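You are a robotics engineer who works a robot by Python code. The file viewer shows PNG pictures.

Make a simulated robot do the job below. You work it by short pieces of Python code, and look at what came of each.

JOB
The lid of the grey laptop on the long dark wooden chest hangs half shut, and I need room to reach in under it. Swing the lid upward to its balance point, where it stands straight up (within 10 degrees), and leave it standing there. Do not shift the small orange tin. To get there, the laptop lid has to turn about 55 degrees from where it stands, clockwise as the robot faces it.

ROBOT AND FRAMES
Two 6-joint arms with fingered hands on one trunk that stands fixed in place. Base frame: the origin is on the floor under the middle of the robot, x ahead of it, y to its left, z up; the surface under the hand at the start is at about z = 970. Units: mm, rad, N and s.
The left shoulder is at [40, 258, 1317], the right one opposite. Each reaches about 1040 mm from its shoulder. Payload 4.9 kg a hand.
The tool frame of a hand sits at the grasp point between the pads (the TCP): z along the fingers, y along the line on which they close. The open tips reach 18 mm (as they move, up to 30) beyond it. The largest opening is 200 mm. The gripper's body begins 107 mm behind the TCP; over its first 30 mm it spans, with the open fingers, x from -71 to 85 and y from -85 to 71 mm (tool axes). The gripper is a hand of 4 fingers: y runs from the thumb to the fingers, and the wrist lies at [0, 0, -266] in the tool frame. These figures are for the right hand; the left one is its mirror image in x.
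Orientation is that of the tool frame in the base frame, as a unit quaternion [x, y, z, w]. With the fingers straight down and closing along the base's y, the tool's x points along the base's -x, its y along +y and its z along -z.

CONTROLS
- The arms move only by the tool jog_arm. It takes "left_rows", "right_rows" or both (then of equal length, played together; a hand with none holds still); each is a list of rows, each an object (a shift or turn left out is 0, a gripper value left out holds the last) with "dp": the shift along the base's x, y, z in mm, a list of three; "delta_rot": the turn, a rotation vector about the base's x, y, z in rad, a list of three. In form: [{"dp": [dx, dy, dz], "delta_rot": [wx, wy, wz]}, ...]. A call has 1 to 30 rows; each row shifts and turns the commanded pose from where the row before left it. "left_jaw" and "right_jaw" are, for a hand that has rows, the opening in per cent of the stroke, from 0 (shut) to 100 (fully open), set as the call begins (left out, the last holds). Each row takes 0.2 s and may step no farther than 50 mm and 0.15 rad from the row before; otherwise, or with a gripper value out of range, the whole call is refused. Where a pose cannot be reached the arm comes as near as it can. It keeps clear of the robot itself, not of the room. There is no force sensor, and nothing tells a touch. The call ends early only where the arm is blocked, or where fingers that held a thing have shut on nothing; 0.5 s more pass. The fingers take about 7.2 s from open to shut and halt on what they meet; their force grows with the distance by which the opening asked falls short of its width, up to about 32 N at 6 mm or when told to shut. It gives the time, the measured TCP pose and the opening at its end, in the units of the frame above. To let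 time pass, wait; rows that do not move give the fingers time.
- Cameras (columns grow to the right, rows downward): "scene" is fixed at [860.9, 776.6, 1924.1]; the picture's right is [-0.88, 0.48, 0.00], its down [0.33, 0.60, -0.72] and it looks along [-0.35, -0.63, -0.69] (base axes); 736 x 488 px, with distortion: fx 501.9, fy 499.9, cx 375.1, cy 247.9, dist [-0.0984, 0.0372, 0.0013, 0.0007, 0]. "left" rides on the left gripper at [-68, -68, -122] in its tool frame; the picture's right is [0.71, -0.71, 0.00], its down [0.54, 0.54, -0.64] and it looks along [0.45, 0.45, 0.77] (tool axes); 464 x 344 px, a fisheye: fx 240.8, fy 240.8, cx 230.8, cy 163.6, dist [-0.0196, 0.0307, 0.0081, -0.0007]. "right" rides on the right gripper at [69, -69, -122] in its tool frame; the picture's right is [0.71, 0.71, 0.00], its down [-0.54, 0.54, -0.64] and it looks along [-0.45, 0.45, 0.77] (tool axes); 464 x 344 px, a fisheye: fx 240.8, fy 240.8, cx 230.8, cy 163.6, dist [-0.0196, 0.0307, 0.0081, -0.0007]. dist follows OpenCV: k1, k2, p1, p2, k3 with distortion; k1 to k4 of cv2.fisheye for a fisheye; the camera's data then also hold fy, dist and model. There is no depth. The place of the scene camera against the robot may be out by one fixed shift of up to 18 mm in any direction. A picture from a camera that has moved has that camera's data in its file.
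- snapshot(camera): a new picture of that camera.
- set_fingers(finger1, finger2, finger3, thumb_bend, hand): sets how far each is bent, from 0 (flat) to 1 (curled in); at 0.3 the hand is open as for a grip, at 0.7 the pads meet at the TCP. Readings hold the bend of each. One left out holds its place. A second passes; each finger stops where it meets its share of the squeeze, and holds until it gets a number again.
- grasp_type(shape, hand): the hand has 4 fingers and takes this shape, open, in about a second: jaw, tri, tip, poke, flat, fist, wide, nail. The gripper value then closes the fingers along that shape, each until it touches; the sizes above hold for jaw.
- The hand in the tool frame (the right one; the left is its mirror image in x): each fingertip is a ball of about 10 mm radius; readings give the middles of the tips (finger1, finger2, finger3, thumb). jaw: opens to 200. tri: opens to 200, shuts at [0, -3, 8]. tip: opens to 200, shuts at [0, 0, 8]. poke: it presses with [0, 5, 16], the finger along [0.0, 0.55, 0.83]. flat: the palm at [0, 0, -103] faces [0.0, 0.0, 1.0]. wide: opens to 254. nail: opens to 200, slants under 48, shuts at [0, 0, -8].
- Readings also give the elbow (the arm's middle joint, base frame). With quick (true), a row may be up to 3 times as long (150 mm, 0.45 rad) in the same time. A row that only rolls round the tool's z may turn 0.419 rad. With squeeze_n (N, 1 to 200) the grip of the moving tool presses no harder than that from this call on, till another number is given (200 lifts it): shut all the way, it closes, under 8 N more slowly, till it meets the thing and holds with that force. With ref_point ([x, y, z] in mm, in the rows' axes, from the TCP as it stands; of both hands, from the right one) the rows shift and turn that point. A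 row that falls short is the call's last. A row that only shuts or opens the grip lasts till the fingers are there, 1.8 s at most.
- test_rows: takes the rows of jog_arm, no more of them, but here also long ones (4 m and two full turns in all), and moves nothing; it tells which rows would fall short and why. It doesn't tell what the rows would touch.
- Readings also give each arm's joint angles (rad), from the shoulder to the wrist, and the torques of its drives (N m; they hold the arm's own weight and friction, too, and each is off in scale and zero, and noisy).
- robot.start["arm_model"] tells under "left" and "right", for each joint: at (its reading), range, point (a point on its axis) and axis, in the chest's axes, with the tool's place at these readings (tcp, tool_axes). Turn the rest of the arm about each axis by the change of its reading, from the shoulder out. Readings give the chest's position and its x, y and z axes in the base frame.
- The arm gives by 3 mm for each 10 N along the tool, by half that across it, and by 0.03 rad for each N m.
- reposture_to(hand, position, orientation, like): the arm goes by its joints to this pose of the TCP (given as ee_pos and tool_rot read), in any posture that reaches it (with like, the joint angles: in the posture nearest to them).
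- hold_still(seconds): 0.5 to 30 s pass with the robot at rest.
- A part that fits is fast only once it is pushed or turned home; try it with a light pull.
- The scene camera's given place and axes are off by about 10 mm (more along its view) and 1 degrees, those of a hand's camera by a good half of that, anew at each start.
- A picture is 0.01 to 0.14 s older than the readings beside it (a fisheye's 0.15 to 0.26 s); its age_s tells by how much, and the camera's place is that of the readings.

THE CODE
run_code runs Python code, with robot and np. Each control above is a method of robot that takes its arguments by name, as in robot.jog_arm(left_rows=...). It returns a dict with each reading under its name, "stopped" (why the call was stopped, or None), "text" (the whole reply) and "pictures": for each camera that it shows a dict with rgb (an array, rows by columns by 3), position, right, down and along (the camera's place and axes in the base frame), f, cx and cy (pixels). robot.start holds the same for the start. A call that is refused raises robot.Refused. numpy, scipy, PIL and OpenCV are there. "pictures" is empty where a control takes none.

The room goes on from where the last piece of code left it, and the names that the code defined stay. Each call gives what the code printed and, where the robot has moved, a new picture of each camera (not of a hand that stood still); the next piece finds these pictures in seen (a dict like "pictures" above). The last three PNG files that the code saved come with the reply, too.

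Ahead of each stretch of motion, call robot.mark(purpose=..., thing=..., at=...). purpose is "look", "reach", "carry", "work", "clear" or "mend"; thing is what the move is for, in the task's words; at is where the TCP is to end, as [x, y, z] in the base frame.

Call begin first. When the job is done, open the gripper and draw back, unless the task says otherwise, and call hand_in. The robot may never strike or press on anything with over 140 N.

Request:
begin()

```text
The code runs in /workdir/runs/start0.
time_s: 0.0
left_ee_pos: [431.4, 662.8, 1405.6]
left_tool_rot: [0.0, 1.0, 0.0, 0.0]
left_grip_width: 199.9
left_shape: jaw
left_bend: [0.3, 0.3, 0.3, 0.3]
left_fingertips: [[-110.1, -0.4, 7.9], [-0.4, 109.4, 8.1], [110.3, 0.0, 8.1], [0.3, -109.6, 7.6]]
left_joint angles: [0.019, 2.281, 0.0, 1.243, -1.707, 2.26, -2.639]
left_joint torques: [10.58, 31.14, 1.12, -8.4, -0.14, 0.07, 0.2]
left_elbow: [67.4, 539.4, 1560.3]
right_ee_pos: [443.9, -406.1, 1201.0]
right_tool_rot: [0.0, 1.0, 0.0, 0.0]
right_grip_width: 199.7
right_shape: jaw
right_bend: [0.3, 0.3, 0.3, 0.3]
right_fingertips: [[108.1, 0.1, 8.5], [0.4, 108.9, 8.3], [-108.5, 0.3, 8.5], [-0.2, -110.4, 7.7]]
right_joint angles: [-0.024, 2.395, 0.0, 2.054, -1.222, 1.419, 1.511]
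right_joint torques: [9.58, 12.84, 0.48, -7.32, -0.14, -0.03, -0.02]
right_elbow: [77.9, -512.0, 1588.9]
chest position: [-0.7, 0.2, 1317.3]
chest axes: [[1.0, 0.0, 0.0], [0.0, 1.0, 0.0], [0.0, 0.0, 1.0]]
at 0 s; pictures: scene, right, left
```

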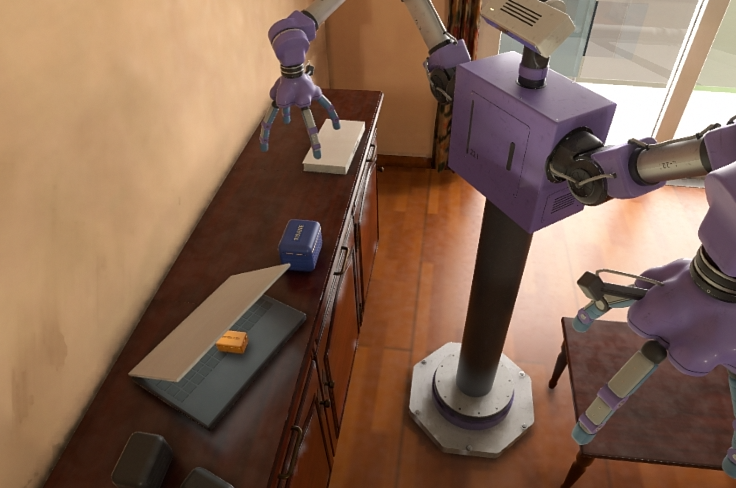

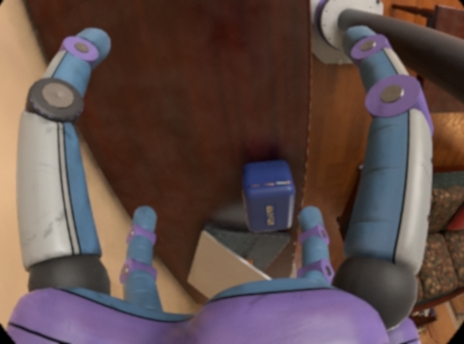

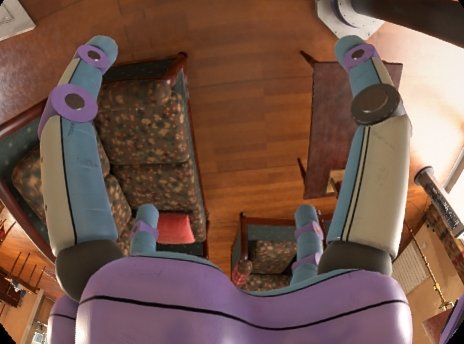

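```python
import cv2, json
from PIL import Image
S=robot.start
print(S.keys())
for k,p in S['pictures'].items():
    print(k,{a:(b if a!='rgb' else b.shape) for a,b in p.items()})
print(json.dumps(S['arm_model'],default=str))
sc=S['pictures']['scene']
im=Image.fromarray(sc['rgb'])
im.crop((100,200,360,460)).resize((1300,1300),Image.BICUBIC).save('a.png')
Image.fromarray(S['pictures']['right']['rgb']).crop((150,140,340,320)).resize((1140,1080),Image.BICUBIC).save('b.png')
im.resize((1472,976),Image.BICUBIC).save('c.png')
```

```text
dict_keys(['stopped', 'text', 'time_s', 'left_ee_pos', 'left_tool_rot', 'left_grip_width', 'left_shape', 'left_bend', 'left_fingertips', 'left_joint angles', 'left_joint torques', 'left_elbow', 'right_ee_pos', 'right_tool_rot', 'right_grip_width', 'right_shape', 'right_bend', 'right_fingertips', 'right_joint angles', 'right_joint torques', 'right_elbow', 'chest position', 'chest axes', 'pictures', 'arm_model'])
scene {'position': array([ 860.9,  776.6, 1924.1]), 'right': array([-0.8759,  0.4824,  0.    ]), 'down': array([ 0.3324,  0.6036, -0.7246]), 'along': array([-0.3496, -0.6347, -0.6891]), 'f': 501.9, 'cx': 375.1, 'cy': 247.9, 'fy': 499.9, 'dist': array([-0.0984,  0.0372,  0.0013,  0.0007,  0.    ]), 'model': 'radial', 'age_s': 0.099, 'rgb': (488, 736, 3)}
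right {'position': array([ 374.8, -473.8, 1321.2]), 'right': array([-7.066e-01,  7.076e-01, -7.000e-04]), 'down': array([0.5418, 0.5417, 0.6427]), 'along': array([ 0.4551,  0.4538, -0.7661]), 'f': 240.8, 'cx': 230.8, 'cy': 163.6, 'fy': 240.8, 'dist': array([-0.0196,  0.0307,  0.0081, -0.0007]), 'model': 'fisheye', 'age_s': 0.237, 'rgb': (344, 464, 3)}
left {'position': array([ 502.1,  594.6, 1526.9]), 'right': array([-7.069e-01, -7.074e-01, -7.000e-04]), 'down': array([-0.543 ,  0.542 ,  0.6415]), 'along': array([-0.4535,  0.4538, -0.7672]), 'f': 240.8, 'cx': 230.8, 'cy': 163.6, 'fy': 240.8, 'dist': array([-0.0196,  0.0307,  0.0081, -0.0007]), 'model': 'fisheye', 'age_s': 0.236, 'rgb': (344, 464, 3)}
{"left": {"at": [0.01833, 2.28027, 0.0, 1.2425, -1.70728, 2.26072, -2.63911], "range": [[-1.15192, 2.96706], [-0.40143, 2.56563], [0.0, 0.0], [0.03491, 2.51327], [-2.86234, 2.86234], [-2.86234, 2.86234], [-3.00197, 3.00197]], "point": [[40.0, 181.6, 0.0], [40.0, 258.1, 0.0], [38.7, 343.0, 72.9], [68.3, 541.2, 243.7], [177.4, 595.9, 292.6], [432.4, 662.1, 354.1], [432.4, 662.0, 299.1]], "axis": [[0.0, -1.0, 0.0], [0.9998, 0.0, 0.0184], [0.0, 0.0, 0.0], [0.0139, 0.6515, -0.7586], [-0.9426, -0.2446, -0.2274], [-0.7594, 0.417, 0.4995], [-0.0005, 0.0007, 1.0]], "slides": [false, false, false, false, false, false, false], "tcp": [432.5, 661.9, 88.4], "tool_axes": [[-1.0, -0.0005, -0.0005], [-0.0005, 1.0, -0.0007], [0.0005, -0.0007, -1.0]]}, "right": {"at": [-0.02461, 2.39494, 0.0, 2.05443, -1.22225, 1.41965, 1.51076], "range": [[-1.15192, 2.96706], [-0.40143, 2.56563], [0.0, 0.0], [0.03491, 2.51327], [-2.86234, 2.86234], [-2.86234, 2.86234], [-3.00197, 3.00197]], "point": [[40.0, -181.7, 0.0], [40.0, -258.1, 0.0], [42.0, -334.1, 82.1], [79.5, -511.5, 273.0], [206.9, -491.0, 247.7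], [444.0, -405.6, 149.5], [444.0, -405.6, 94.5]], "axis": [[0.0, -1.0, 0.0], [-0.9997, 0.0, 0.0246], [0.0, 0.0, 0.0], [0.0167, 0.734, 0.6789], [0.8766, 0.3158, -0.363], [0.052, 0.8643, -0.5002], [0.0, 0.0, -1.0]], "slides": [false, false, false, false, false, false, false], "tcp": [444.0, -405.6, -116.2], "tool_axes": [[-1.0, 0.0, 0.0], [0.0, 1.0, 0.0], [0.0, 0.0, -1.0]]}}
at 0 s; pictures: a.png, b.png, c.png
```

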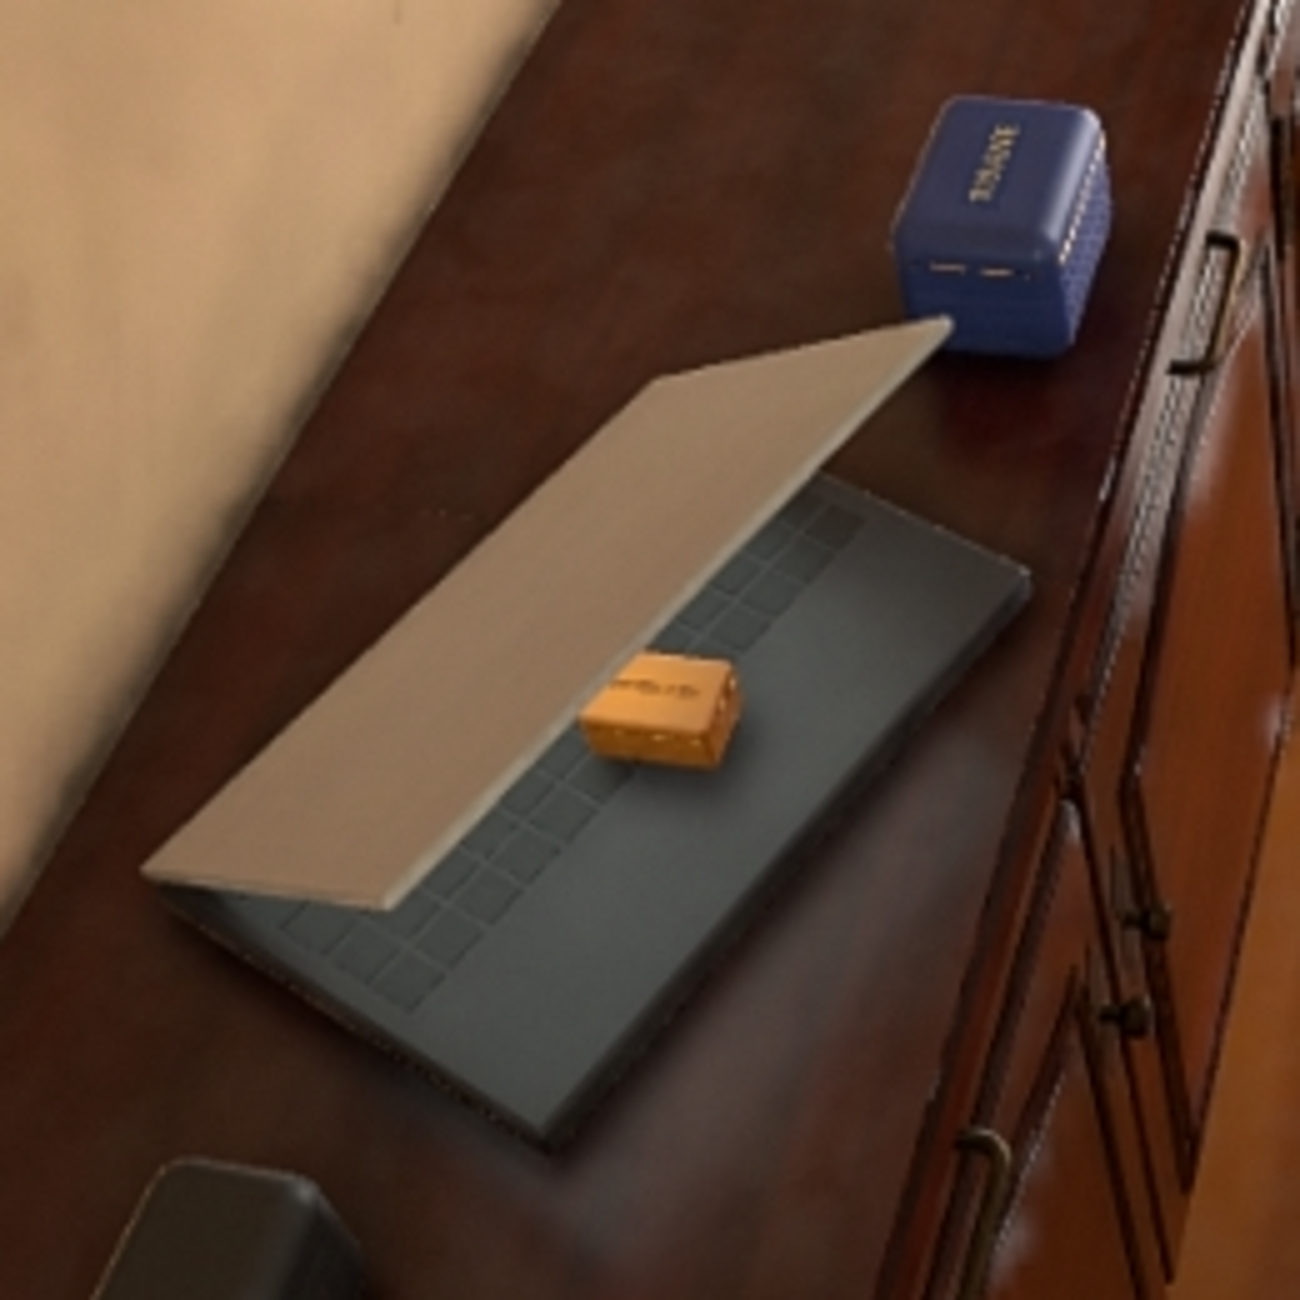

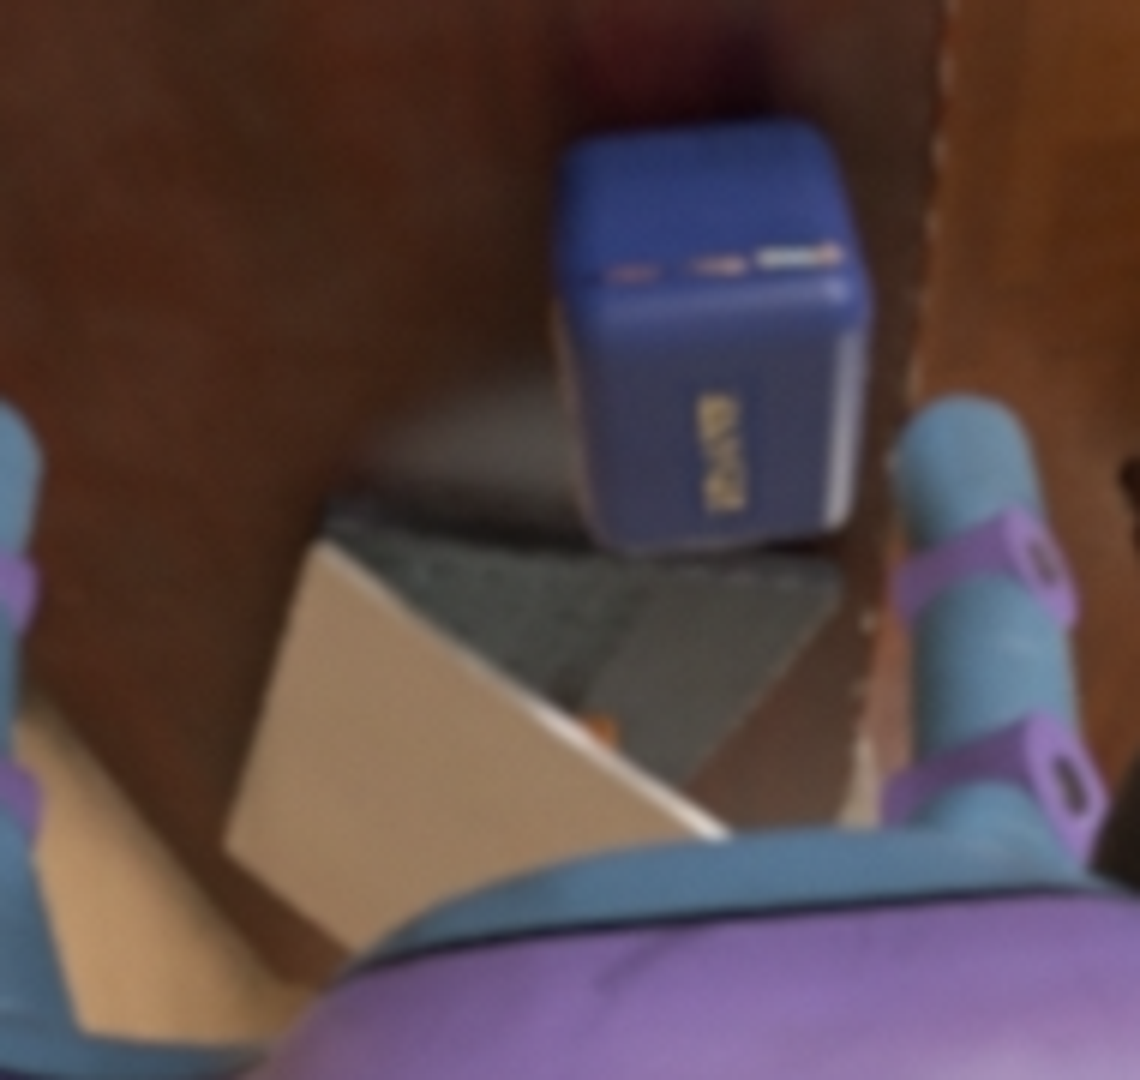

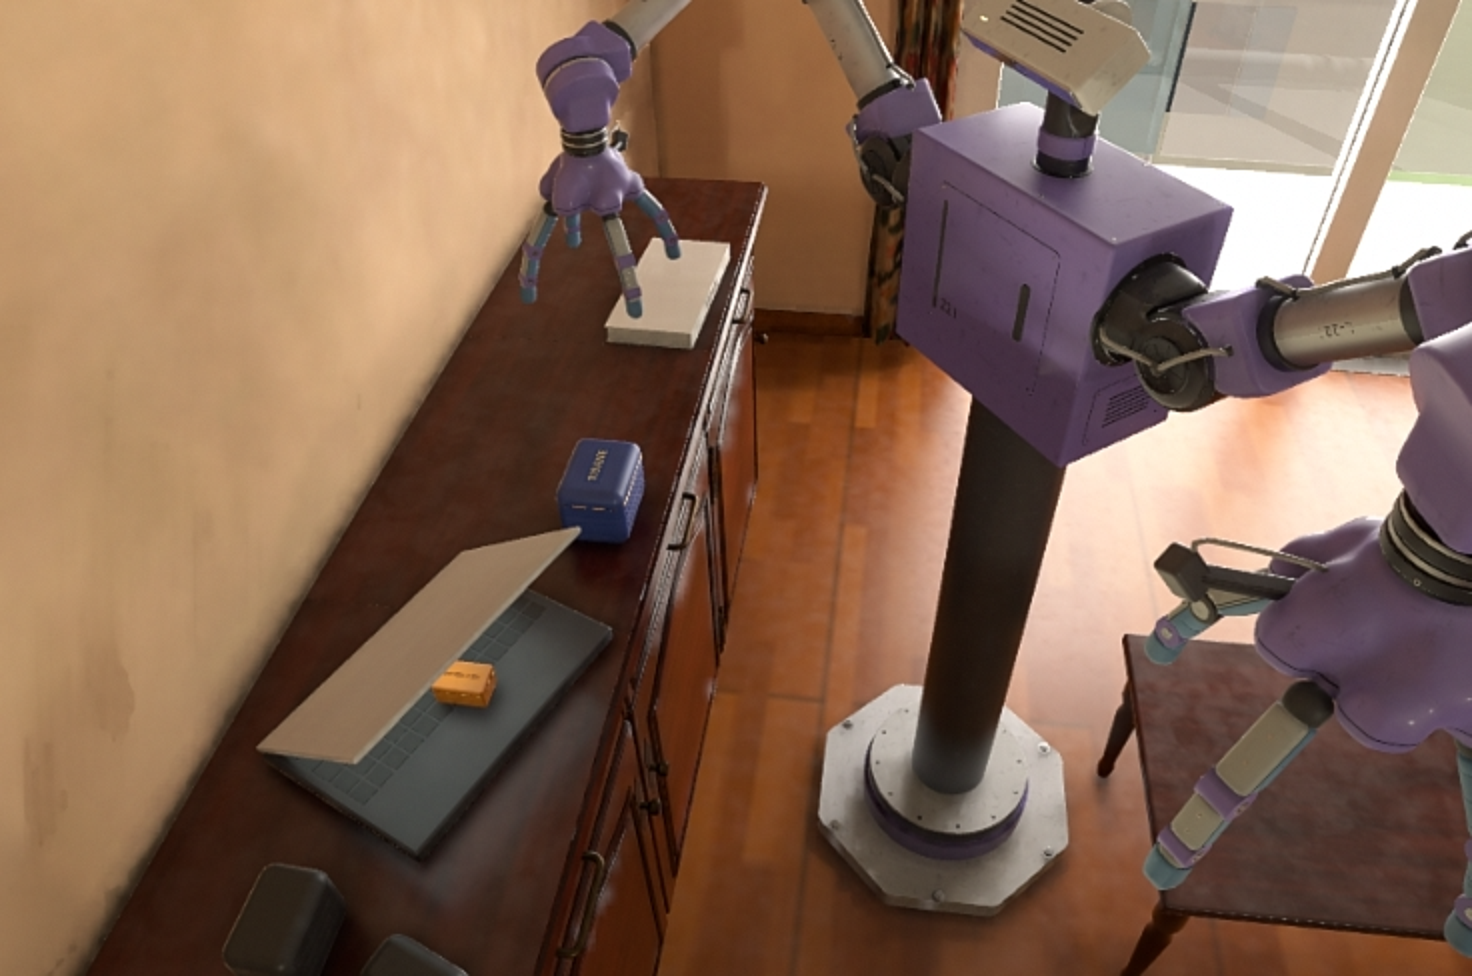

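```python
def ray(p,uv):
    K=np.array([[p['f'],0,p['cx']],[0,p['fy'],p['cy']],[0,0,1.]])
    pt=np.array([[uv]],float)
    if p['model']=='fisheye': n=cv2.fisheye.undistortPoints(pt,K,np.array(p['dist'],float))[0,0]
    else: n=cv2.undistortPoints(pt,K,np.array(p['dist'],float))[0,0]
    d=n[0]*p['right']+n[1]*p['down']+p['along']
    return np.array(p['position'],float),d/np.linalg.norm(d)
def proj(p,X):
    X=np.atleast_2d(np.array(X,float))-p['position']
    c=np.stack([X@p['right'],X@p['down'],X@p['along']],1)
    K=np.array([[p['f'],0,p['cx']],[0,p['fy'],p['cy']],[0,0,1.]])
    if p['model']=='fisheye':
        r=np.hypot(c[:,0],c[:,1]); th=np.arctan2(r,c[:,2]); k=p['dist']
        td=th*(1+k[0]*th**2+k[1]*th**4+k[2]*th**6+k[3]*th**8)
        return np.stack([p['cx']+p['f']*td*c[:,0]/r,p['cy']+p['fy']*td*c[:,1]/r],1)
    return cv2.projectPoints(c,np.zeros(3),np.zeros(3),K,np.array(p['dist'],float))[0][:,0]
def onz(p,uv,z):
    o,d=ray(p,uv); return o+d*(z-o[2])/d[2]
def tri(*rs):
    A=np.zeros((3,3));b=np.zeros(3)
    for o,d in rs:
        M=np.eye(3)-np.outer(d,d);A+=M;b+=M@o
    X=np.linalg.solve(A,b)
    return X,[np.linalg.norm(np.cross(X-o,d)) for o,d in rs]
np.set_printoptions(precision=3,suppress=True)
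rc=S['pictures']['right']
A=lambda x,y:(100+x/5-.5,200+y/5-.5)
B=lambda x,y:(150+x/6-.5,140+y/6-.5)
print('hinge far',tri(ray(sc,A(655,380)),ray(rc,B(316,543))))
print('hinge near',tri(ray(sc,A(140,872)),ray(rc,B(224,850))))
print('base front far',tri(ray(sc,A(1030,572)),ray(rc,B(842,585))))
for n,uv in dict(hn=(140,872),hf=(655,380),ff=(1030,572),fn=(543,1135)).items():
    print(n,onz(sc,A(*uv),985),onz(sc,A(*uv),995))
for n,uv in dict(fnb=(550,1152),ffb=(1030,597),tin=(720,770),blue=(1065,355)).items():
    print(n,onz(sc,A(*uv),970))
for uv in [(383,92),(330,266),(272,487),(325,90),(215,190),(45,487)]:
    print(uv,onz(sc,uv,970))
# check of the scene camera by fingertips
from scipy.spatial.transform import Rotation as R
for h in ['left','right']:
    T=R.from_quat(S[h+'_tool_rot']).apply(S[h+'_fingertips'])+S[h+'_ee_pos']
    print(h,T,proj(sc,T)*2+.5)
```

```text
hinge far (array([ 765.639, -176.971,  989.694]), [np.float64(3.99114864601539), np.float64(3.991148646015435)])
hinge near (array([1059.968,   -1.379,  991.406]), [np.float64(8.371595079041123), np.float64(8.371595079041013)])
base front far (array([643.813,  24.986, 978.364]), [np.float64(4.779259014056867), np.float64(4.779259014057013)])
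hn [1055.052    1.711  985.   ] [1052.985    9.963  995.   ]
hf [ 762.359 -177.953  985.   ] [ 763.408 -167.789  995.   ]
ff [641.186  32.672 985.   ] [643.526  40.594 995.   ]
fn [929.6   206.706 985.   ] [928.869 212.775 995.   ]
fnb [930.244 206.242 970.   ]
ffb [643.798  35.044 970.   ]
tin [808.373  59.876 970.   ]
blue [ 563.397 -105.811  970.   ]
(383, 92) [-108.839 -916.089  970.   ]
(330, 266) [515.767 -98.638 970.   ]
(272, 487) [858.79  373.758 970.   ]
(325, 90) [   94.716 -1051.403   970.   ]
(215, 190) [ 693.811 -583.831  970.   ]
(45, 487) [1246.42  173.94  970.  ]
left [[ 541.5  662.4 1397.7]
 [ 431.8  772.2 1397.5]
 [ 321.1  662.8 1397.5]
 [ 431.1  553.2 1398. ]] [[1152.802  864.307]
 [1442.292  932.442]
 [1397.914  702.688]
 [1156.01   652.005]]
right [[ 335.8 -406.  1192.5]
 [ 443.5 -297.2 1192.7]
 [ 552.4 -405.8 1192.5]
 [ 444.1 -516.5 1193.3]] [[674.155 249.177]
 [636.475 304.512]
 [531.745 288.484]
 [575.966 234.295]]
at 0 s; pictures: none, as the robot has not moved
```

```python
ims=[robot.snapshot(camera='scene')['pictures']['scene']['rgb'].astype(float) for _ in range(4)]
print([np.abs(i-ims[0]).mean() for i in ims])
avg=np.mean(ims,0).astype(np.uint8); sc0=avg
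def zoom(rgb,box,s,name,pts=None,gam=1.0,lines=None):
    a=(255*(rgb/255.)**gam).astype(np.uint8)
    z=np.array(Image.fromarray(a).crop(box).resize(((box[2]-box[0])*s,(box[3]-box[1])*s),Image.BICUBIC))
    f=lambda q:(int(round((q[0]+.5-box[0])*s)),int(round((q[1]+.5-box[1])*s)))
    if pts is not None:
        for q in pts: cv2.drawMarker(z,f(q),(255,0,0),cv2.MARKER_CROSS,14,1)
    if lines is not None:
        for L in lines:
            for i in range(len(L)-1): cv2.line(z,f(L[i]),f(L[i+1]),(0,255,0),1,cv2.LINE_AA)
    Image.fromarray(z).save(name)
tips=lambda r,h:R.from_quat(r[h+'_tool_rot']).apply(r[h+'_fingertips'])+r[h+'_ee_pos']
zoom(avg,(556,258,736,488),6,'a.png',proj(sc,tips(S,'left')),.7)
zoom(avg,(245,60,355,170),10,'b.png',proj(sc,tips(S,'right')),.7)
zoom(avg,(120,250,320,440),7,'c.png',None,.55)
```

```text
[np.float64(0.0), np.float64(0.7918615615348064), np.float64(0.7912889418507959), np.float64(0.7905121465906391)]
at 0 s; pictures: a.png, b.png, c.png
```

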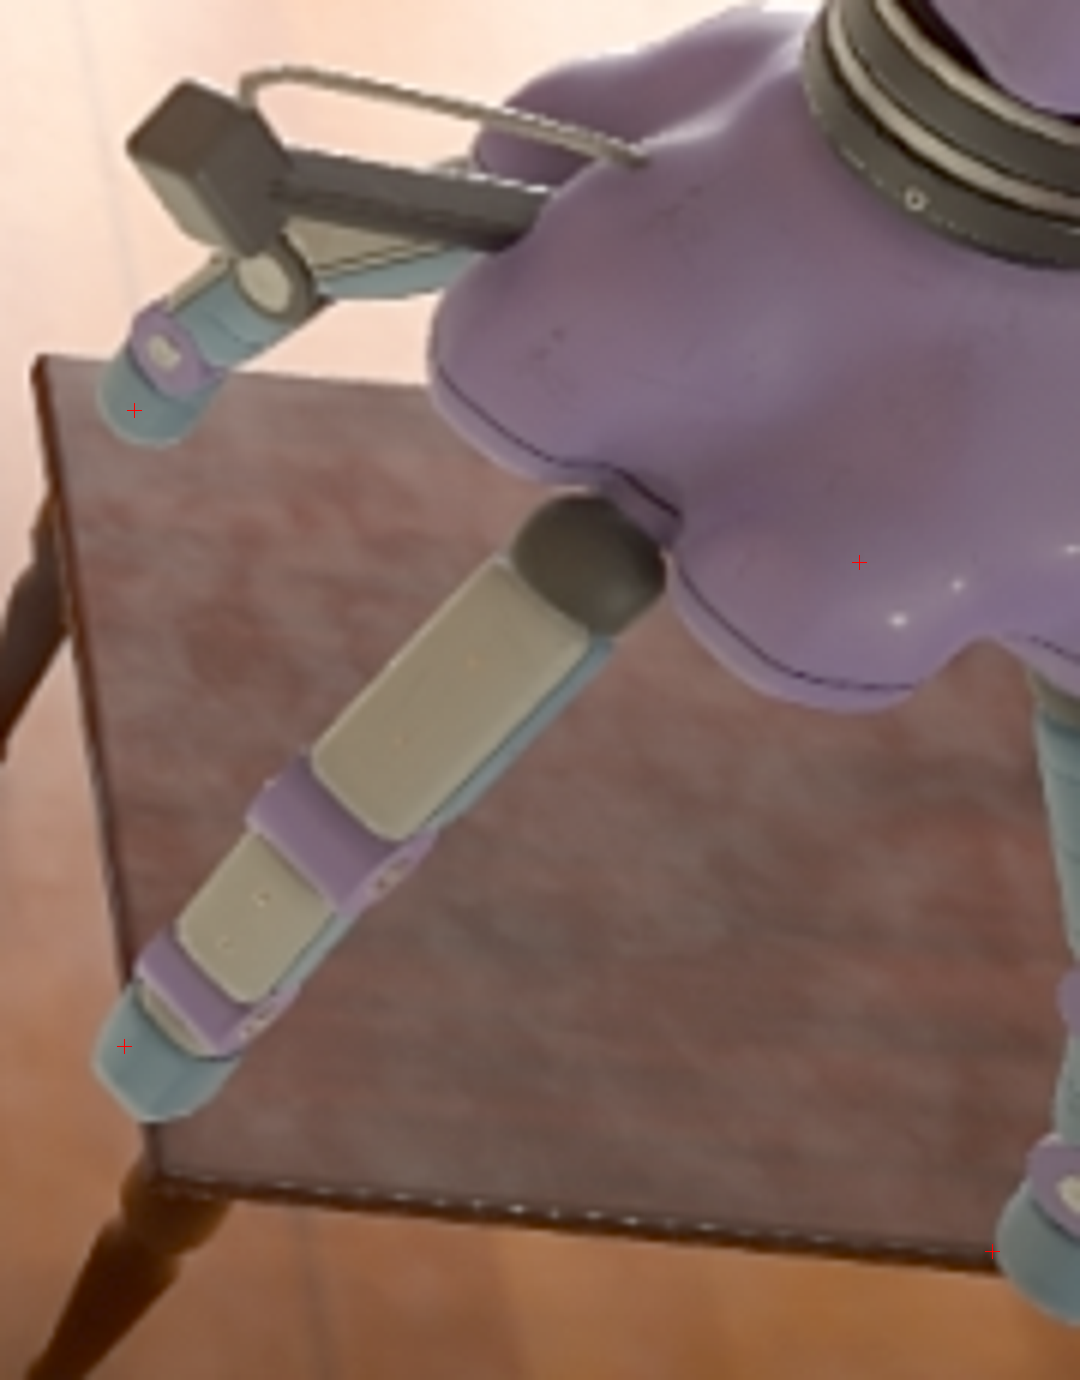

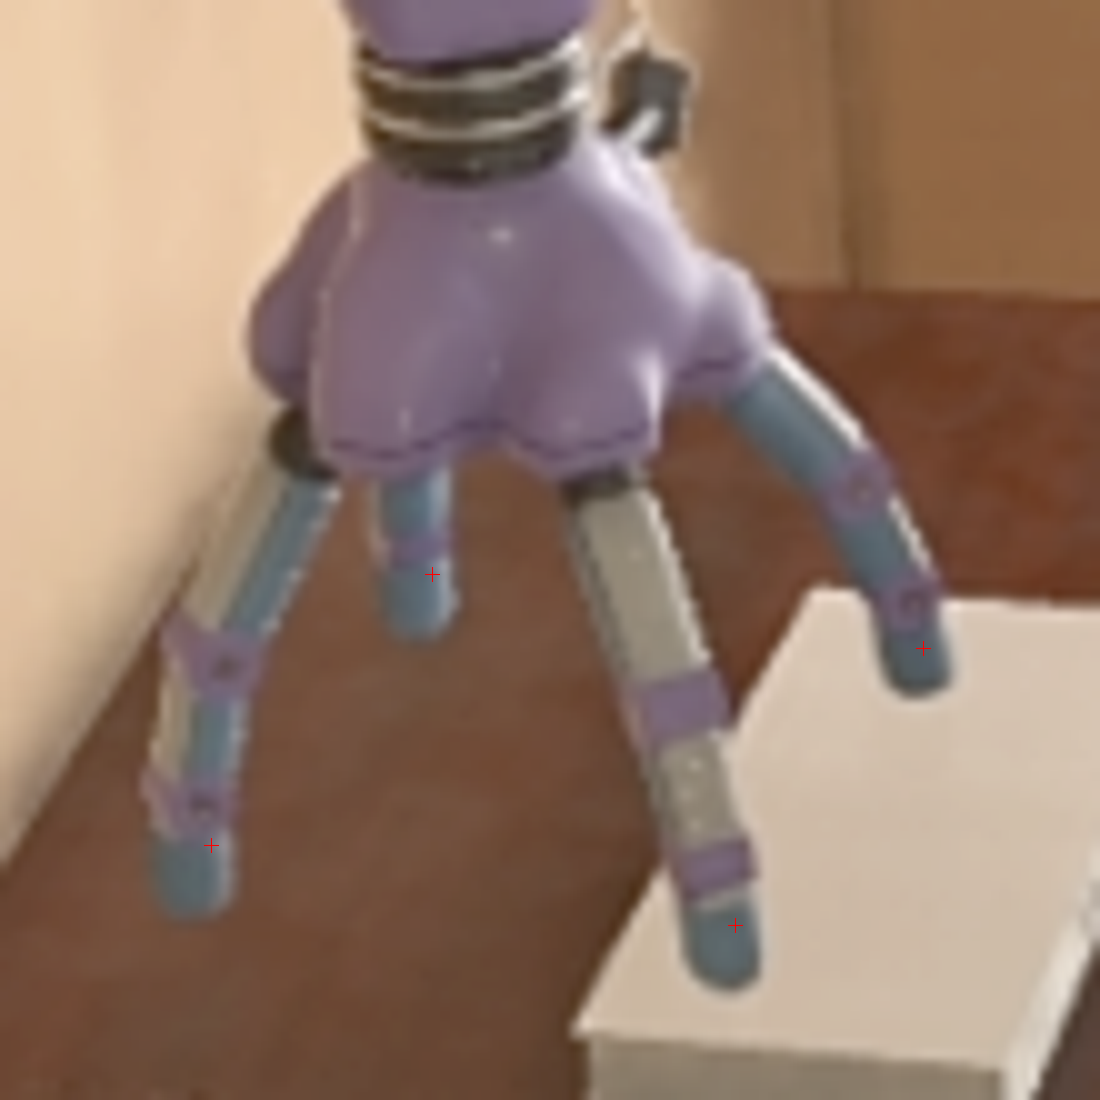

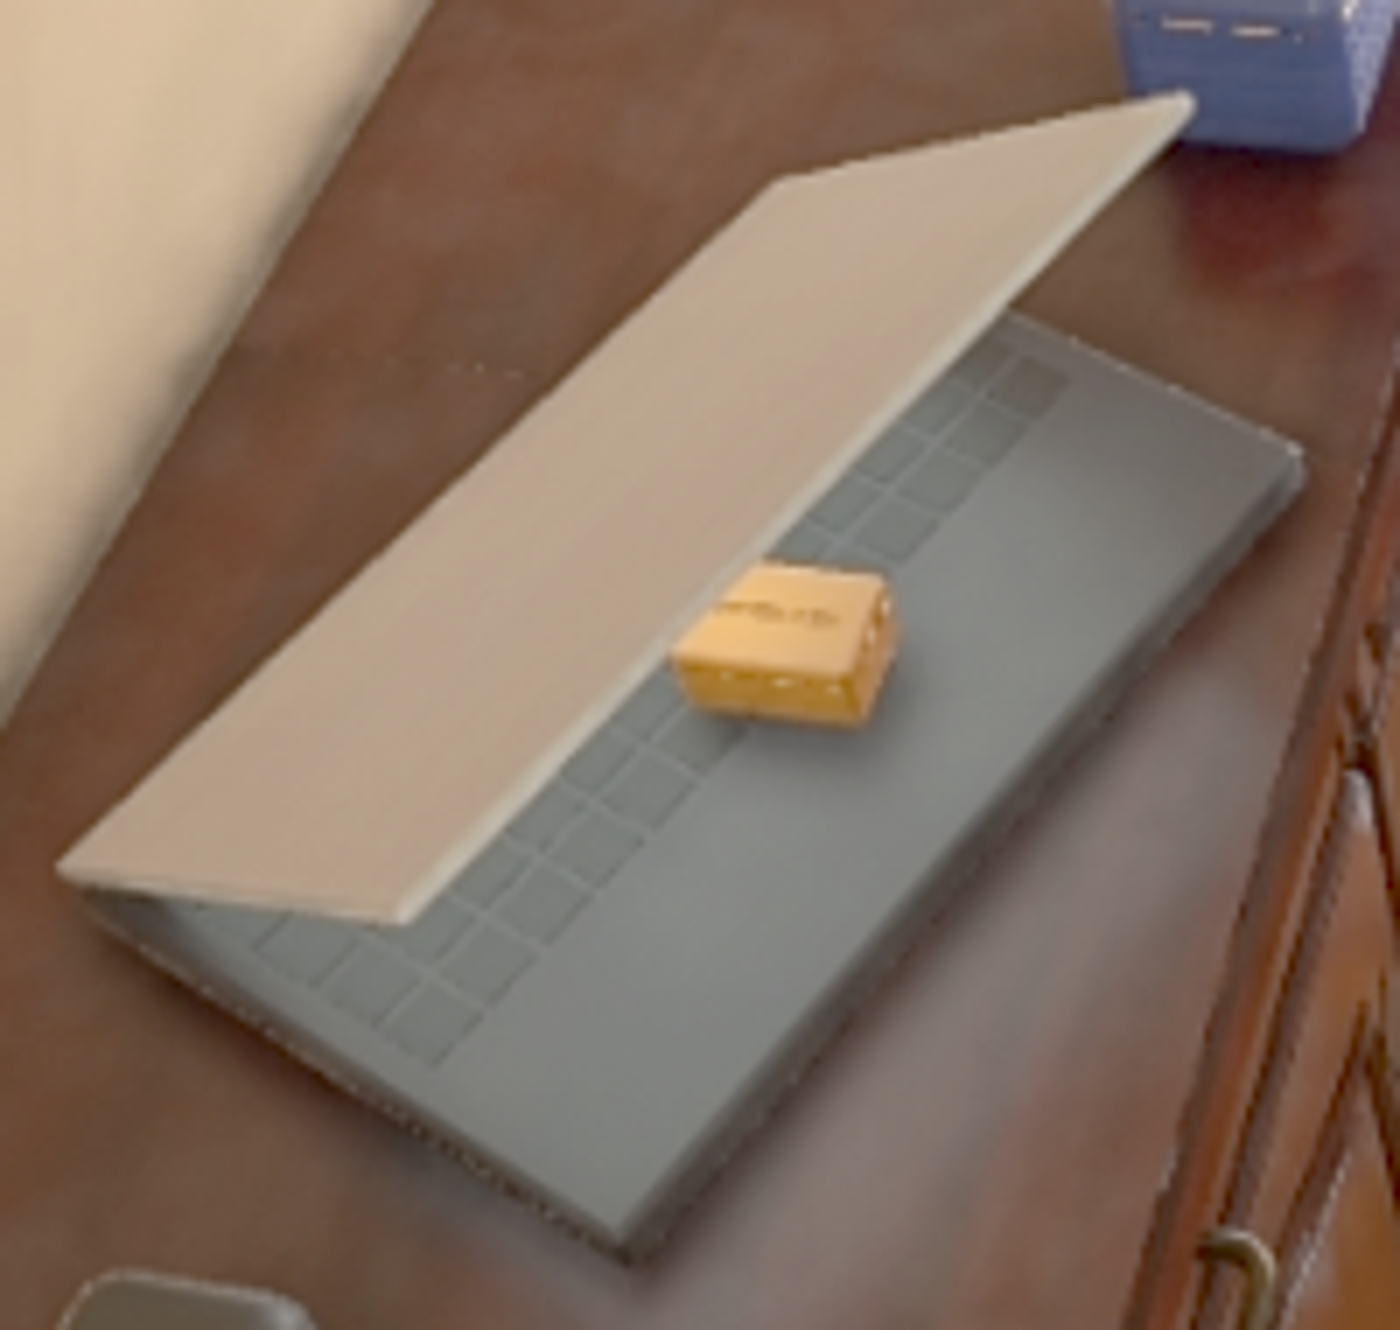

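```python
from scipy.optimize import least_squares
def adj(p,c):
    q=dict(p); r=R.from_rotvec(c[3:6]); q['position']=p['position']+c[:3]
    for k in('right','down','along'): q[k]=r.apply(p[k])
    return q
Z=lambda box,s:(lambda x,y:(box[0]+x/s-.5,box[1]+y/s-.5))
za=Z((556,258),6); zb=Z((245,60),10); zc=Z((120,250),7)
TL=tips(S,'left');TR=tips(S,'right')
cal=[(TL[0],za(160,1056)),(TL[3],za(152,394)),(TL[1],za(1065,1252)),(TR[0],zb(917,662)),(TR[1],zb(725,955)),(TR[2],zb(193,882)),(TR[3],zb(419,605)),
     (S['pictures']['left']['position'],za(195,190))]
ez=np.array([0,0,1.])
def model(m,th=None):
    H=m[:3];yaw,W,D,t0=m[3:7]; th=t0 if th is None else th
    a=np.array([np.cos(yaw),np.sin(yaw),0]);f=np.cross(ez,a)
    u=np.cos(th)*f+np.sin(th)*ez; n=-np.sin(th)*f+np.cos(th)*ez; T=6.
    return dict(h0=H+T*n,h1=H+W*a+T*n,e0=H+D*u+T*n,e1=H+W*a+D*u+T*n,i0=H+D*u,i1=H+W*a+D*u,b0=H+D*f,b1=H+W*a+D*f,
       g1=np.r_[(H+W*a+D*f)[:2],m[7]],H0=H,H1=H+W*a)
obs_s=dict(h0=zc(776,180),h1=zc(54,868),e0=zc(1189,89),e1=zc(396,915),i1=zc(408,925),i0=zc(1198,102),b0=zc(1303,452),b1=zc(620,1238),g1=zc(632,1270))
obs_r=dict(h0=B(313,545),h1=B(224,850),b0=B(842,585))
def res(x):
    m=x[:8];c=x[8:14];d=x[14:20];P=model(m);s=adj(sc,c);r=adj(rc,d);o=[]
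    for X,uv in cal[:-1]:o+=list((proj(s,X)[0]-uv)/1.0)
    for k,uv in obs_s.items():o+=list((proj(s,P[k])[0]-uv)/.6)
    for k,uv in obs_r.items():o+=list((proj(r,P[k])[0]-uv)/1.)
    o+=list(c[:3]/12)+list(c[3:]/.015)+list(d[:3]/5)+list(d[3:]/.01)+[(m[7]-970)/5]
    return np.array(o)
x0=np.r_[762,-178,988,.55,343,240,.61,970,np.zeros(12)]
F=least_squares(res,x0,x_scale='jac');x=F.x;print(x,F.fun,np.degrees(x[6]))
print(np.sqrt(np.diag(np.linalg.inv(F.jac.T@F.jac)))[:8])
m=x[:8];sc2=adj(sc,x[8:14]);H=m[:3];a=np.array([np.cos(m[3]),np.sin(m[3]),0]);f=np.cross(ez,a)
loc=lambda X:np.array([(X-H)@a,(X-H)@f,(X-H)[2]])
for uv in[(865,727),(695,710),(900,640)]: print('tin',loc(onz(sc2,zc(*uv),H[2])))
# finger joints
for uv in [(918,662),(912,600),(860,488),(745,380)]:
    o,d=ray(sc2,zb(*uv)); yy=-406+(10 if uv[0] in(912,860) else 0); X=o+d*(yy-o[1])/d[1]; print(X-S['right_ee_pos'])
for uv in [(193,882),(203,803),(227,665),(305,440)]:
    o,d=ray(sc2,zb(*uv)); yy=-406+(12 if uv[0] in(203,227) else 0); X=o+d*(yy-o[1])/d[1]; print(X-S['right_ee_pos'])
```

```text
[ 746.259 -173.735  987.295    0.563  345.044  233.669    0.587  972.054
    6.545    1.019  -26.51    -0.016    0.022    0.001   -6.858    1.094
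   -0.151    0.007    0.013    0.017] [ 0.271 -1.965  1.352  1.277 -0.858  1.002 -0.426  1.986 -0.397 -0.505
  0.064 -1.581  0.041 -0.093  1.795 -1.178 -2.198  0.166 -2.644  3.479
 -1.426 -1.497 -0.867  0.012 -2.38   3.915  4.445 -5.094  1.782  0.765
  1.759 -0.595 -0.851 -0.901  0.657  0.016  1.154  0.692  0.545  0.085
 -2.209 -1.037  1.465  0.041 -1.372  0.219 -0.03   0.698  1.331  1.709
  0.411] 33.64929538914271
[1.881 4.235 3.764 0.004 1.75  1.921 0.005 3.799]
tin [173.346 178.227   0.   ]
tin [195.472 127.039  -0.   ]
tin [140.971 165.952   0.   ]
[-110.054    0.1     -2.631]
[-104.482   10.1     23.139]
[-90.186  10.1    61.067]
[-62.159   0.1    95.389]
[109.234   0.1   -13.388]
[106.527  12.1    16.553]
[94.764 12.1   54.884]
[ 62.446   0.1   106.7  ]
at 0 s; pictures: none, as the robot has not moved
```

```python
def model(m,th=None):
    H=m[:3];yaw,W,D,t0=m[3:7]; th=t0 if th is None else th
    zt,Db,dz,dw,T=m[7:12]
    a=np.array([np.cos(yaw),np.sin(yaw),0]);f=np.cross(ez,a)
    u=np.cos(th)*f+np.sin(th)*ez; n=-np.sin(th)*f+np.cos(th)*ez
    b0=H+Db*f+dw*a-dz*ez;b1=H+(W-dw)*a+Db*f-dz*ez
    return dict(h0=H+T*n,h1=H+W*a+T*n,e0=H+D*u+T*n,e1=H+W*a+D*u+T*n,i0=H+D*u,i1=H+W*a+D*u,b0=b0,b1=b1,
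       g1=np.r_[b1[:2],zt],g0=np.r_[b0[:2],zt],H0=H,H1=H+W*a,r0=b0-Db*f,r1=b1-Db*f)
def res(x):
    m=x[:12];c=x[12:18];d=x[18:24];P=model(m);s=adj(sc,c);r=adj(rc,d);o=[]
    for X,uv in cal[:-1]:o+=list((proj(s,X)[0]-uv)/1.0)
    for k,uv in obs_s.items():o+=list((proj(s,P[k])[0]-uv)/.6)
    for k,uv in obs_r.items():o+=list((proj(r,P[k])[0]-uv)/1.)
    o+=list(c[:3]/12)+list(c[3:]/.015)+list(d[:3]/5)+list(d[3:]/.01)+[(m[7]-970)/5,m[9]/8,m[10]/8,(m[11]-6)/2]
    return np.array(o)
x0=np.r_[762,-178,988,.55,343,240,.61,970,240,0,0,6,np.zeros(12)]
F=least_squares(res,x0,x_scale='jac');x=F.x;print(x,F.fun,np.degrees(x[6]))
print(np.sqrt(np.diag(np.linalg.inv(F.jac.T@F.jac)))[:12])
m=x[:12];sc2=adj(sc,x[12:18]);H=m[:3];a=np.array([np.cos(m[3]),np.sin(m[3]),0]);f=np.cross(ez,a)
def wires(p,P):
    E=[('h0','h1'),('h0','e0'),('h1','e1'),('i0','i1'),('e0','e1'),('b0','b1'),('b0','r0'),('b1','r1'),('g0','g1')]
    return [proj(p,np.linspace(P[i],P[j],10)) for i,j in E]
zoom(avg,(120,250,320,440),7,'c.png',None,.55,wires(sc2,model(m)))
print(model(m))
```

```text
[ 758.026 -181.245  994.116    0.538  340.056  262.096    0.605  969.35
  232.474    8.599    2.       5.088  -11.907   -1.289  -11.304   -0.016
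   -0.016   -0.007   -0.823    0.442    0.767    0.003    0.005    0.002] [-0.297 -0.34   0.918  0.809 -0.256 -0.178 -0.551  0.564 -0.058 -0.655
  0.47  -0.193 -0.136 -0.04   0.281 -0.189 -0.112  0.214  0.246  0.432
 -0.283 -0.815 -0.082  0.086  0.307  0.339 -0.904 -0.634 -0.046  0.968
  0.549 -0.37  -0.334 -0.082  0.173 -0.377  0.39   0.404 -0.992 -0.107
 -0.942 -1.069 -1.07  -0.451 -0.165  0.088  0.153  0.29   0.462  0.235
 -0.13   1.075  0.25  -0.456] 34.64803931557672
[2.277 4.343 4.091 0.005 1.899 4.183 0.006 3.885 2.343 2.634 0.924 1.043]
{'h0': array([ 759.509, -183.729,  998.302]), 'h1': array([1051.472,   -9.384,  998.302]), 'e0': array([ 648.964,    1.393, 1147.313]), 'e1': array([ 940.927,  175.738, 1147.313]), 'i0': array([ 647.481,    3.877, 1143.127]), 'i1': array([ 939.444,  178.221, 1143.127]), 'b0': array([640.555,  19.376, 985.517]), 'b1': array([929.083, 191.67 , 985.517]), 'g1': array([929.083, 191.67 , 969.35 ]), 'g0': array([640.555,  19.376, 969.35 ]), 'H0': array([ 758.026, -181.245,  994.116]), 'H1': array([1049.989,   -6.901,  994.116]), 'r0': array([ 759.743, -180.22 ,  985.517]), 'r1': array([1048.271,   -7.926,  985.517])}
at 0 s; pictures: c.png
```

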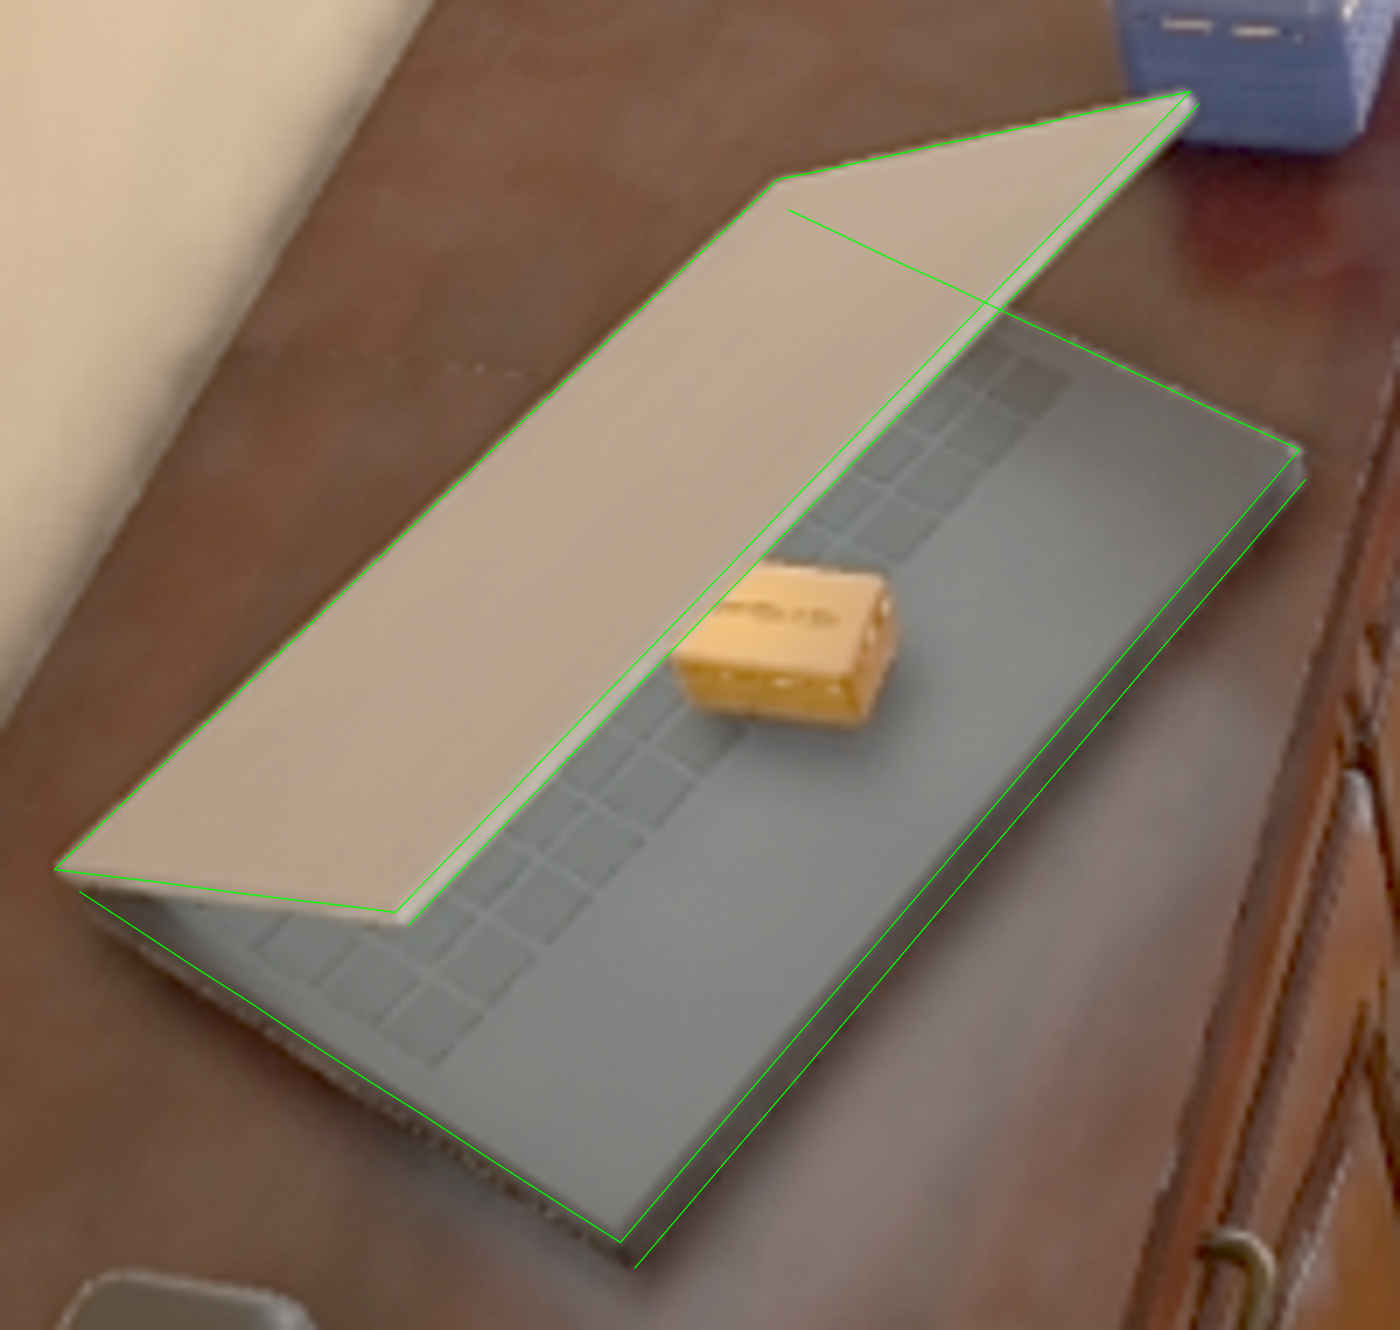

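```python
AM=S['arm_model']['left'];CH=np.array(S['chest position'])
def fk(q):
    Rm=np.eye(3);t=np.zeros(3);pts=[]
    for i in range(7):
        ax=np.array(AM['axis'][i]);p=np.array(AM['point'][i]);pts.append(Rm@p+t+CH)
        if i==2: continue
        r=R.from_rotvec(ax*(q[i]-AM['at'][i])).as_matrix()
        t=t+Rm@(p-r@p);Rm=Rm@r
    return Rm@np.array(AM['tcp'])+t+CH,R.from_matrix(Rm@np.array(AM['tool_axes']).T),pts
def ik(p,r,q0):
    def e(q):
        P,Q,_=fk(q);return np.r_[(P-p)/300,(Q*r.inv()).as_rotvec(),q[2],1e-3*(q-q0)]
    s=least_squares(e,q0);return s.x,np.abs(s.fun[:6]).max()
def orient(finger,yaw=0,pitch=0):
    zh=R.from_rotvec(ez*yaw).apply(-f);z=zh*np.cos(pitch)-ez*np.sin(pitch);dn=-ez*np.cos(pitch)-zh*np.sin(pitch)
    if finger==2: y=dn;xx=np.cross(y,z)
    else: xx=dn;y=np.cross(z,xx)
    return R.from_matrix(np.stack([xx,y,z],1))
TIP={2:np.array([0,109.4,8]),3:np.array([110.3,0,8])}
def ball(th,rho,s,gap=0):
    u=np.cos(th)*f+np.sin(th)*ez; n=-np.sin(th)*f+np.cos(th)*ez
    return H+s*a+rho*u-(10+gap)*n
p0=np.array(S['left_ee_pos']);r0=R.from_quat(S['left_tool_rot']);q0=np.array(S['left_joint angles'])
for fg in (2,3):
  for yaw in (0,.2):
    r1=orient(fg,yaw);p1=ball(m[6],242,150,12)+60*f-r1.apply(TIP[fg]);rv=(r1*r0.inv()).as_rotvec()
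    print(fg,yaw,p1,np.linalg.norm(rv));q=q0
    for t in np.linspace(0,1,21):
        q,e=ik(p0+(p1-p0)*t,R.from_rotvec(rv*t)*r0,q)
        if round(t*20)%5==0:print('  ',q,round(e,4),fk(q)[2][3])
    for th in (35,60,90):
        q,e=ik(ball(np.radians(th),237,150)-r1.apply(TIP[fg]),r1,q);print('  th',th,q,round(e,4),fk(q)[2][3])
for uv in [(112,484),(160,487),(172,455),(133,433),(165,436),(195,468),(232,486)]: print(uv,onz(sc2,uv,970),onz(sc2,uv,1060))
```

```text
2 0 [ 743.467  135.708 1223.003] 1.6415694913107255
   [ 0.019  2.279 -0.     1.242 -1.71   2.262 -2.641] 0.0 [  67.474  541.66  1560.712]
   [-0.075  2.284  0.     1.358 -1.08   1.907 -2.226] 0.0 [  90.319  540.585 1558.232]
   [-0.211  2.295  0.     1.529 -0.442  1.414 -2.018] 0.0 [ 123.081  537.882 1552.142]
   [-0.497  2.474  0.     1.653  0.474  1.111 -2.389] 0.0 [ 207.846  489.265 1559.34 ]
   [-0.889  2.872  0.     1.597  1.315  1.479 -2.987] 0.0 [ 339.105  357.807 1518.674]
  th 35 [-0.939  3.041 -0.     1.486  1.47   1.465 -2.919] 0.0 [ 358.36   295.592 1510.033]
  th 60 [-0.891  3.179 -0.     1.353  1.581  1.359 -2.707] 0.0 [ 349.898  244.238 1526.267]
  th 90 [-1.028  3.333 -0.     0.972  1.679  1.154 -2.416] 0.0 [ 369.873  187.139 1478.526]
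2 0.2 [ 742.184  134.756 1223.003] 1.7013664715713197
   [ 0.019  2.279 -0.     1.242 -1.71   2.262 -2.641] 0.0 [  67.474  541.66  1560.712]
   [-0.019  2.25   0.     1.407 -1.102  1.851 -2.131] 0.0 [  76.594  548.559 1551.17 ]
   [-0.102  2.212  0.     1.633 -0.529  1.258 -1.817] 0.0 [  94.593  557.359 1536.029]
   [-0.391  2.403 -0.     1.807  0.593  0.817 -2.331] 0.0 [ 174.775  509.487 1559.968]
   [-0.812  2.914  0.     1.777  1.624  1.383 -3.133] 0.0 [ 325.758  342.352 1543.604]
  th 35 [-0.858  3.111  0.     1.666  1.787  1.38  -3.051] 0.0 [ 342.863  269.821 1536.509]
  th 60 [-0.793  3.263 -0.     1.536  1.909  1.243 -2.825] 0.0 [ 326.263  212.914 1553.792]
  th 90 [-0.903  3.42  -0.     1.188  2.03   1.004 -2.569] 0.0 [ 341.271  155.821 1513.89 ]
3 0 [ 743.467  135.708 1223.903] 1.816927262860913
   [ 0.019  2.279 -0.     1.242 -1.71   2.262 -2.641] 0.0 [  67.474  541.66  1560.712]
   [ 0.188  2.132  0.     1.6   -1.289  1.684 -2.259] 0.0 [  34.286  574.12  1518.718]
   [ 0.129  2.013 -0.     1.843 -0.939  1.034 -2.189] 0.0 [  51.221  595.597 1479.857]
   [-0.343  2.368  0.     1.883  0.695  0.661 -3.598] 0.0 [ 159.964  519.036 1557.702]
   [-0.887  2.871  0.     1.597  1.315  1.478 -4.557] 0.0 [ 338.719  357.856 1519.224]
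  th 35 [-0.938  3.041 -0.     1.487  1.47   1.465 -4.489] 0.0 [ 358.022  295.593 1510.591]
  th 60 [-0.889  3.179 -0.     1.353  1.581  1.359 -4.276] 0.0 [ 349.586  244.214 1526.728]
  th 90 [-1.027  3.333 -0.     0.972  1.679  1.153 -3.985] 0.0 [ 369.665  187.12  1478.943]
3 0.2 [ 742.184  134.756 1223.903] 1.7350106314622409
   [ 0.019  2.279 -0.     1.242 -1.71   2.262 -2.641] 0.0 [  67.474  541.66  1560.712]
   [ 0.219  2.123 -0.     1.64  -1.338  1.663 -2.177] 0.0 [  28.817  575.971 1515.572]
   [ 0.2    1.962  0.     1.924 -1.158  1.005 -1.943] 0.0 [  43.101  603.284 1463.272]
   [-0.268  2.347  0.     2.011  0.991  0.395 -3.716] 0.0 [ 140.029  524.535 1560.834]
   [-0.81   2.914 -0.     1.777  1.624  1.382 -4.702] 0.0 [ 325.311  342.382 1544.157]
  th 35 [-0.856  3.111 -0.     1.666  1.787  1.379 -4.62 ] 0.0 [ 342.464  269.793 1537.063]
  th 60 [-0.792  3.264  0.     1.536  1.909  1.242 -4.395] 0.0 [ 325.891  212.873 1554.235]
  th 90 [-0.901  3.42   0.     1.188  2.029  1.004 -4.138] 0.0 [ 341.008  155.798 1514.282]
(112, 484) [1128.895  208.055  970.   ] [1102.176  262.206 1060.   ]
(160, 487) [1047.029  257.921  970.   ] [1028.125  307.311 1060.   ]
(172, 455) [1011.232  205.883  970.   ] [ 995.745  260.241 1060.   ]
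(133, 433) [1072.32   120.239  970.   ] [1051.001  182.773 1060.   ]
(165, 436) [1014.391  158.816  970.   ] [ 998.602  217.667 1060.   ]
(195, 468) [977.562 253.63  970.   ] [ 965.289  303.43  1060.   ]
(232, 486) [924.913 321.348 970.   ] [ 917.666  364.683 1060.   ]
at 0 s; pictures: none, as the robot has not moved
```

```python
rng=np.array(AM['range']);rg=np.random.default_rng(0)
TIP.update({1:np.array([-110.1,0,8]),4:np.array([0,-109.6,8])})
def orient(finger,yaw=0,pitch=0):
    zh=R.from_rotvec(ez*yaw).apply(-f);z=zh*np.cos(pitch)-ez*np.sin(pitch);dn=-ez*np.cos(pitch)-zh*np.sin(pitch)
    if finger in(2,4): y=dn*(1 if finger==2 else -1);xx=np.cross(y,z)
    else: xx=dn*(1 if finger==3 else -1);y=np.cross(z,xx)
    return R.from_matrix(np.stack([xx,y,z],1))
def allik(p,r):
    out=[]
    for k in range(25):
        q,e=ik(p,r,rg.uniform(rng[:,0],rng[:,1]));q=(q+np.pi)%(2*np.pi)-np.pi;q[2]=0
        if e<1e-3 and np.all(q>=rng[:,0]-1e-6) and np.all(q<=rng[:,1]+1e-6) and not any(np.abs(q-o).max()<.02 for o in out): out.append(q)
    return out
for fg in (1,2,3,4):
    r1=orient(fg,.15);p1=ball(m[6],242,150,12)+90*f-r1.apply(TIP[fg])
    for q in allik(p1,r1):
        path=[fk(q0+(q-q0)*t) for t in np.linspace(0,1,21)];P=np.array([k[0] for k in path])
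        dl=(p1-p0)/np.linalg.norm(p1-p0)
        print(fg,q,'dev',np.linalg.norm(np.cross(P-p0,dl),axis=1).max().round(),'len',np.linalg.norm(np.diff(P,axis=0),axis=1).sum().round(),'minz',P[:,2].min().round(),'rot',sum((path[i+1][1]*path[i][1].inv()).magnitude() for i in range(20)).round(2))
r1=orient(2,.15);p1=ball(m[6],242,150,12)+90*f-r1.apply(TIP[2])
print(robot.test_rows(left_rows=[dict(dp=list(p1-p0),delta_rot=list((r1*r0.inv()).as_rotvec()))])['text'])
```

```text
Traceback (most recent call last):
  File "code7", line 20, in <module>
    print(fg,q,'dev',np.linalg.norm(np.cross(P-p0,dl),axis=1).max().round(),'len',np.linalg.norm(np.diff(P,axis=0),axis=1).sum().round(),'minz',P[:,2].min().round(),'rot',sum((path[i+1][1]*path[i][1].inv()).magnitude() for i in range(20)).round(2))
                                                                                                                                                                           ^^^^^^^^^^^^^^^^^^^^^^^^^^^^^^^^^^^^^^^^^^^^^^^^^^^^^^^^^^^^^^^^^^^^^^^^^
AttributeError: 'float' object has no attribute 'round'
at 0 s; pictures: none, as the robot has not moved
```

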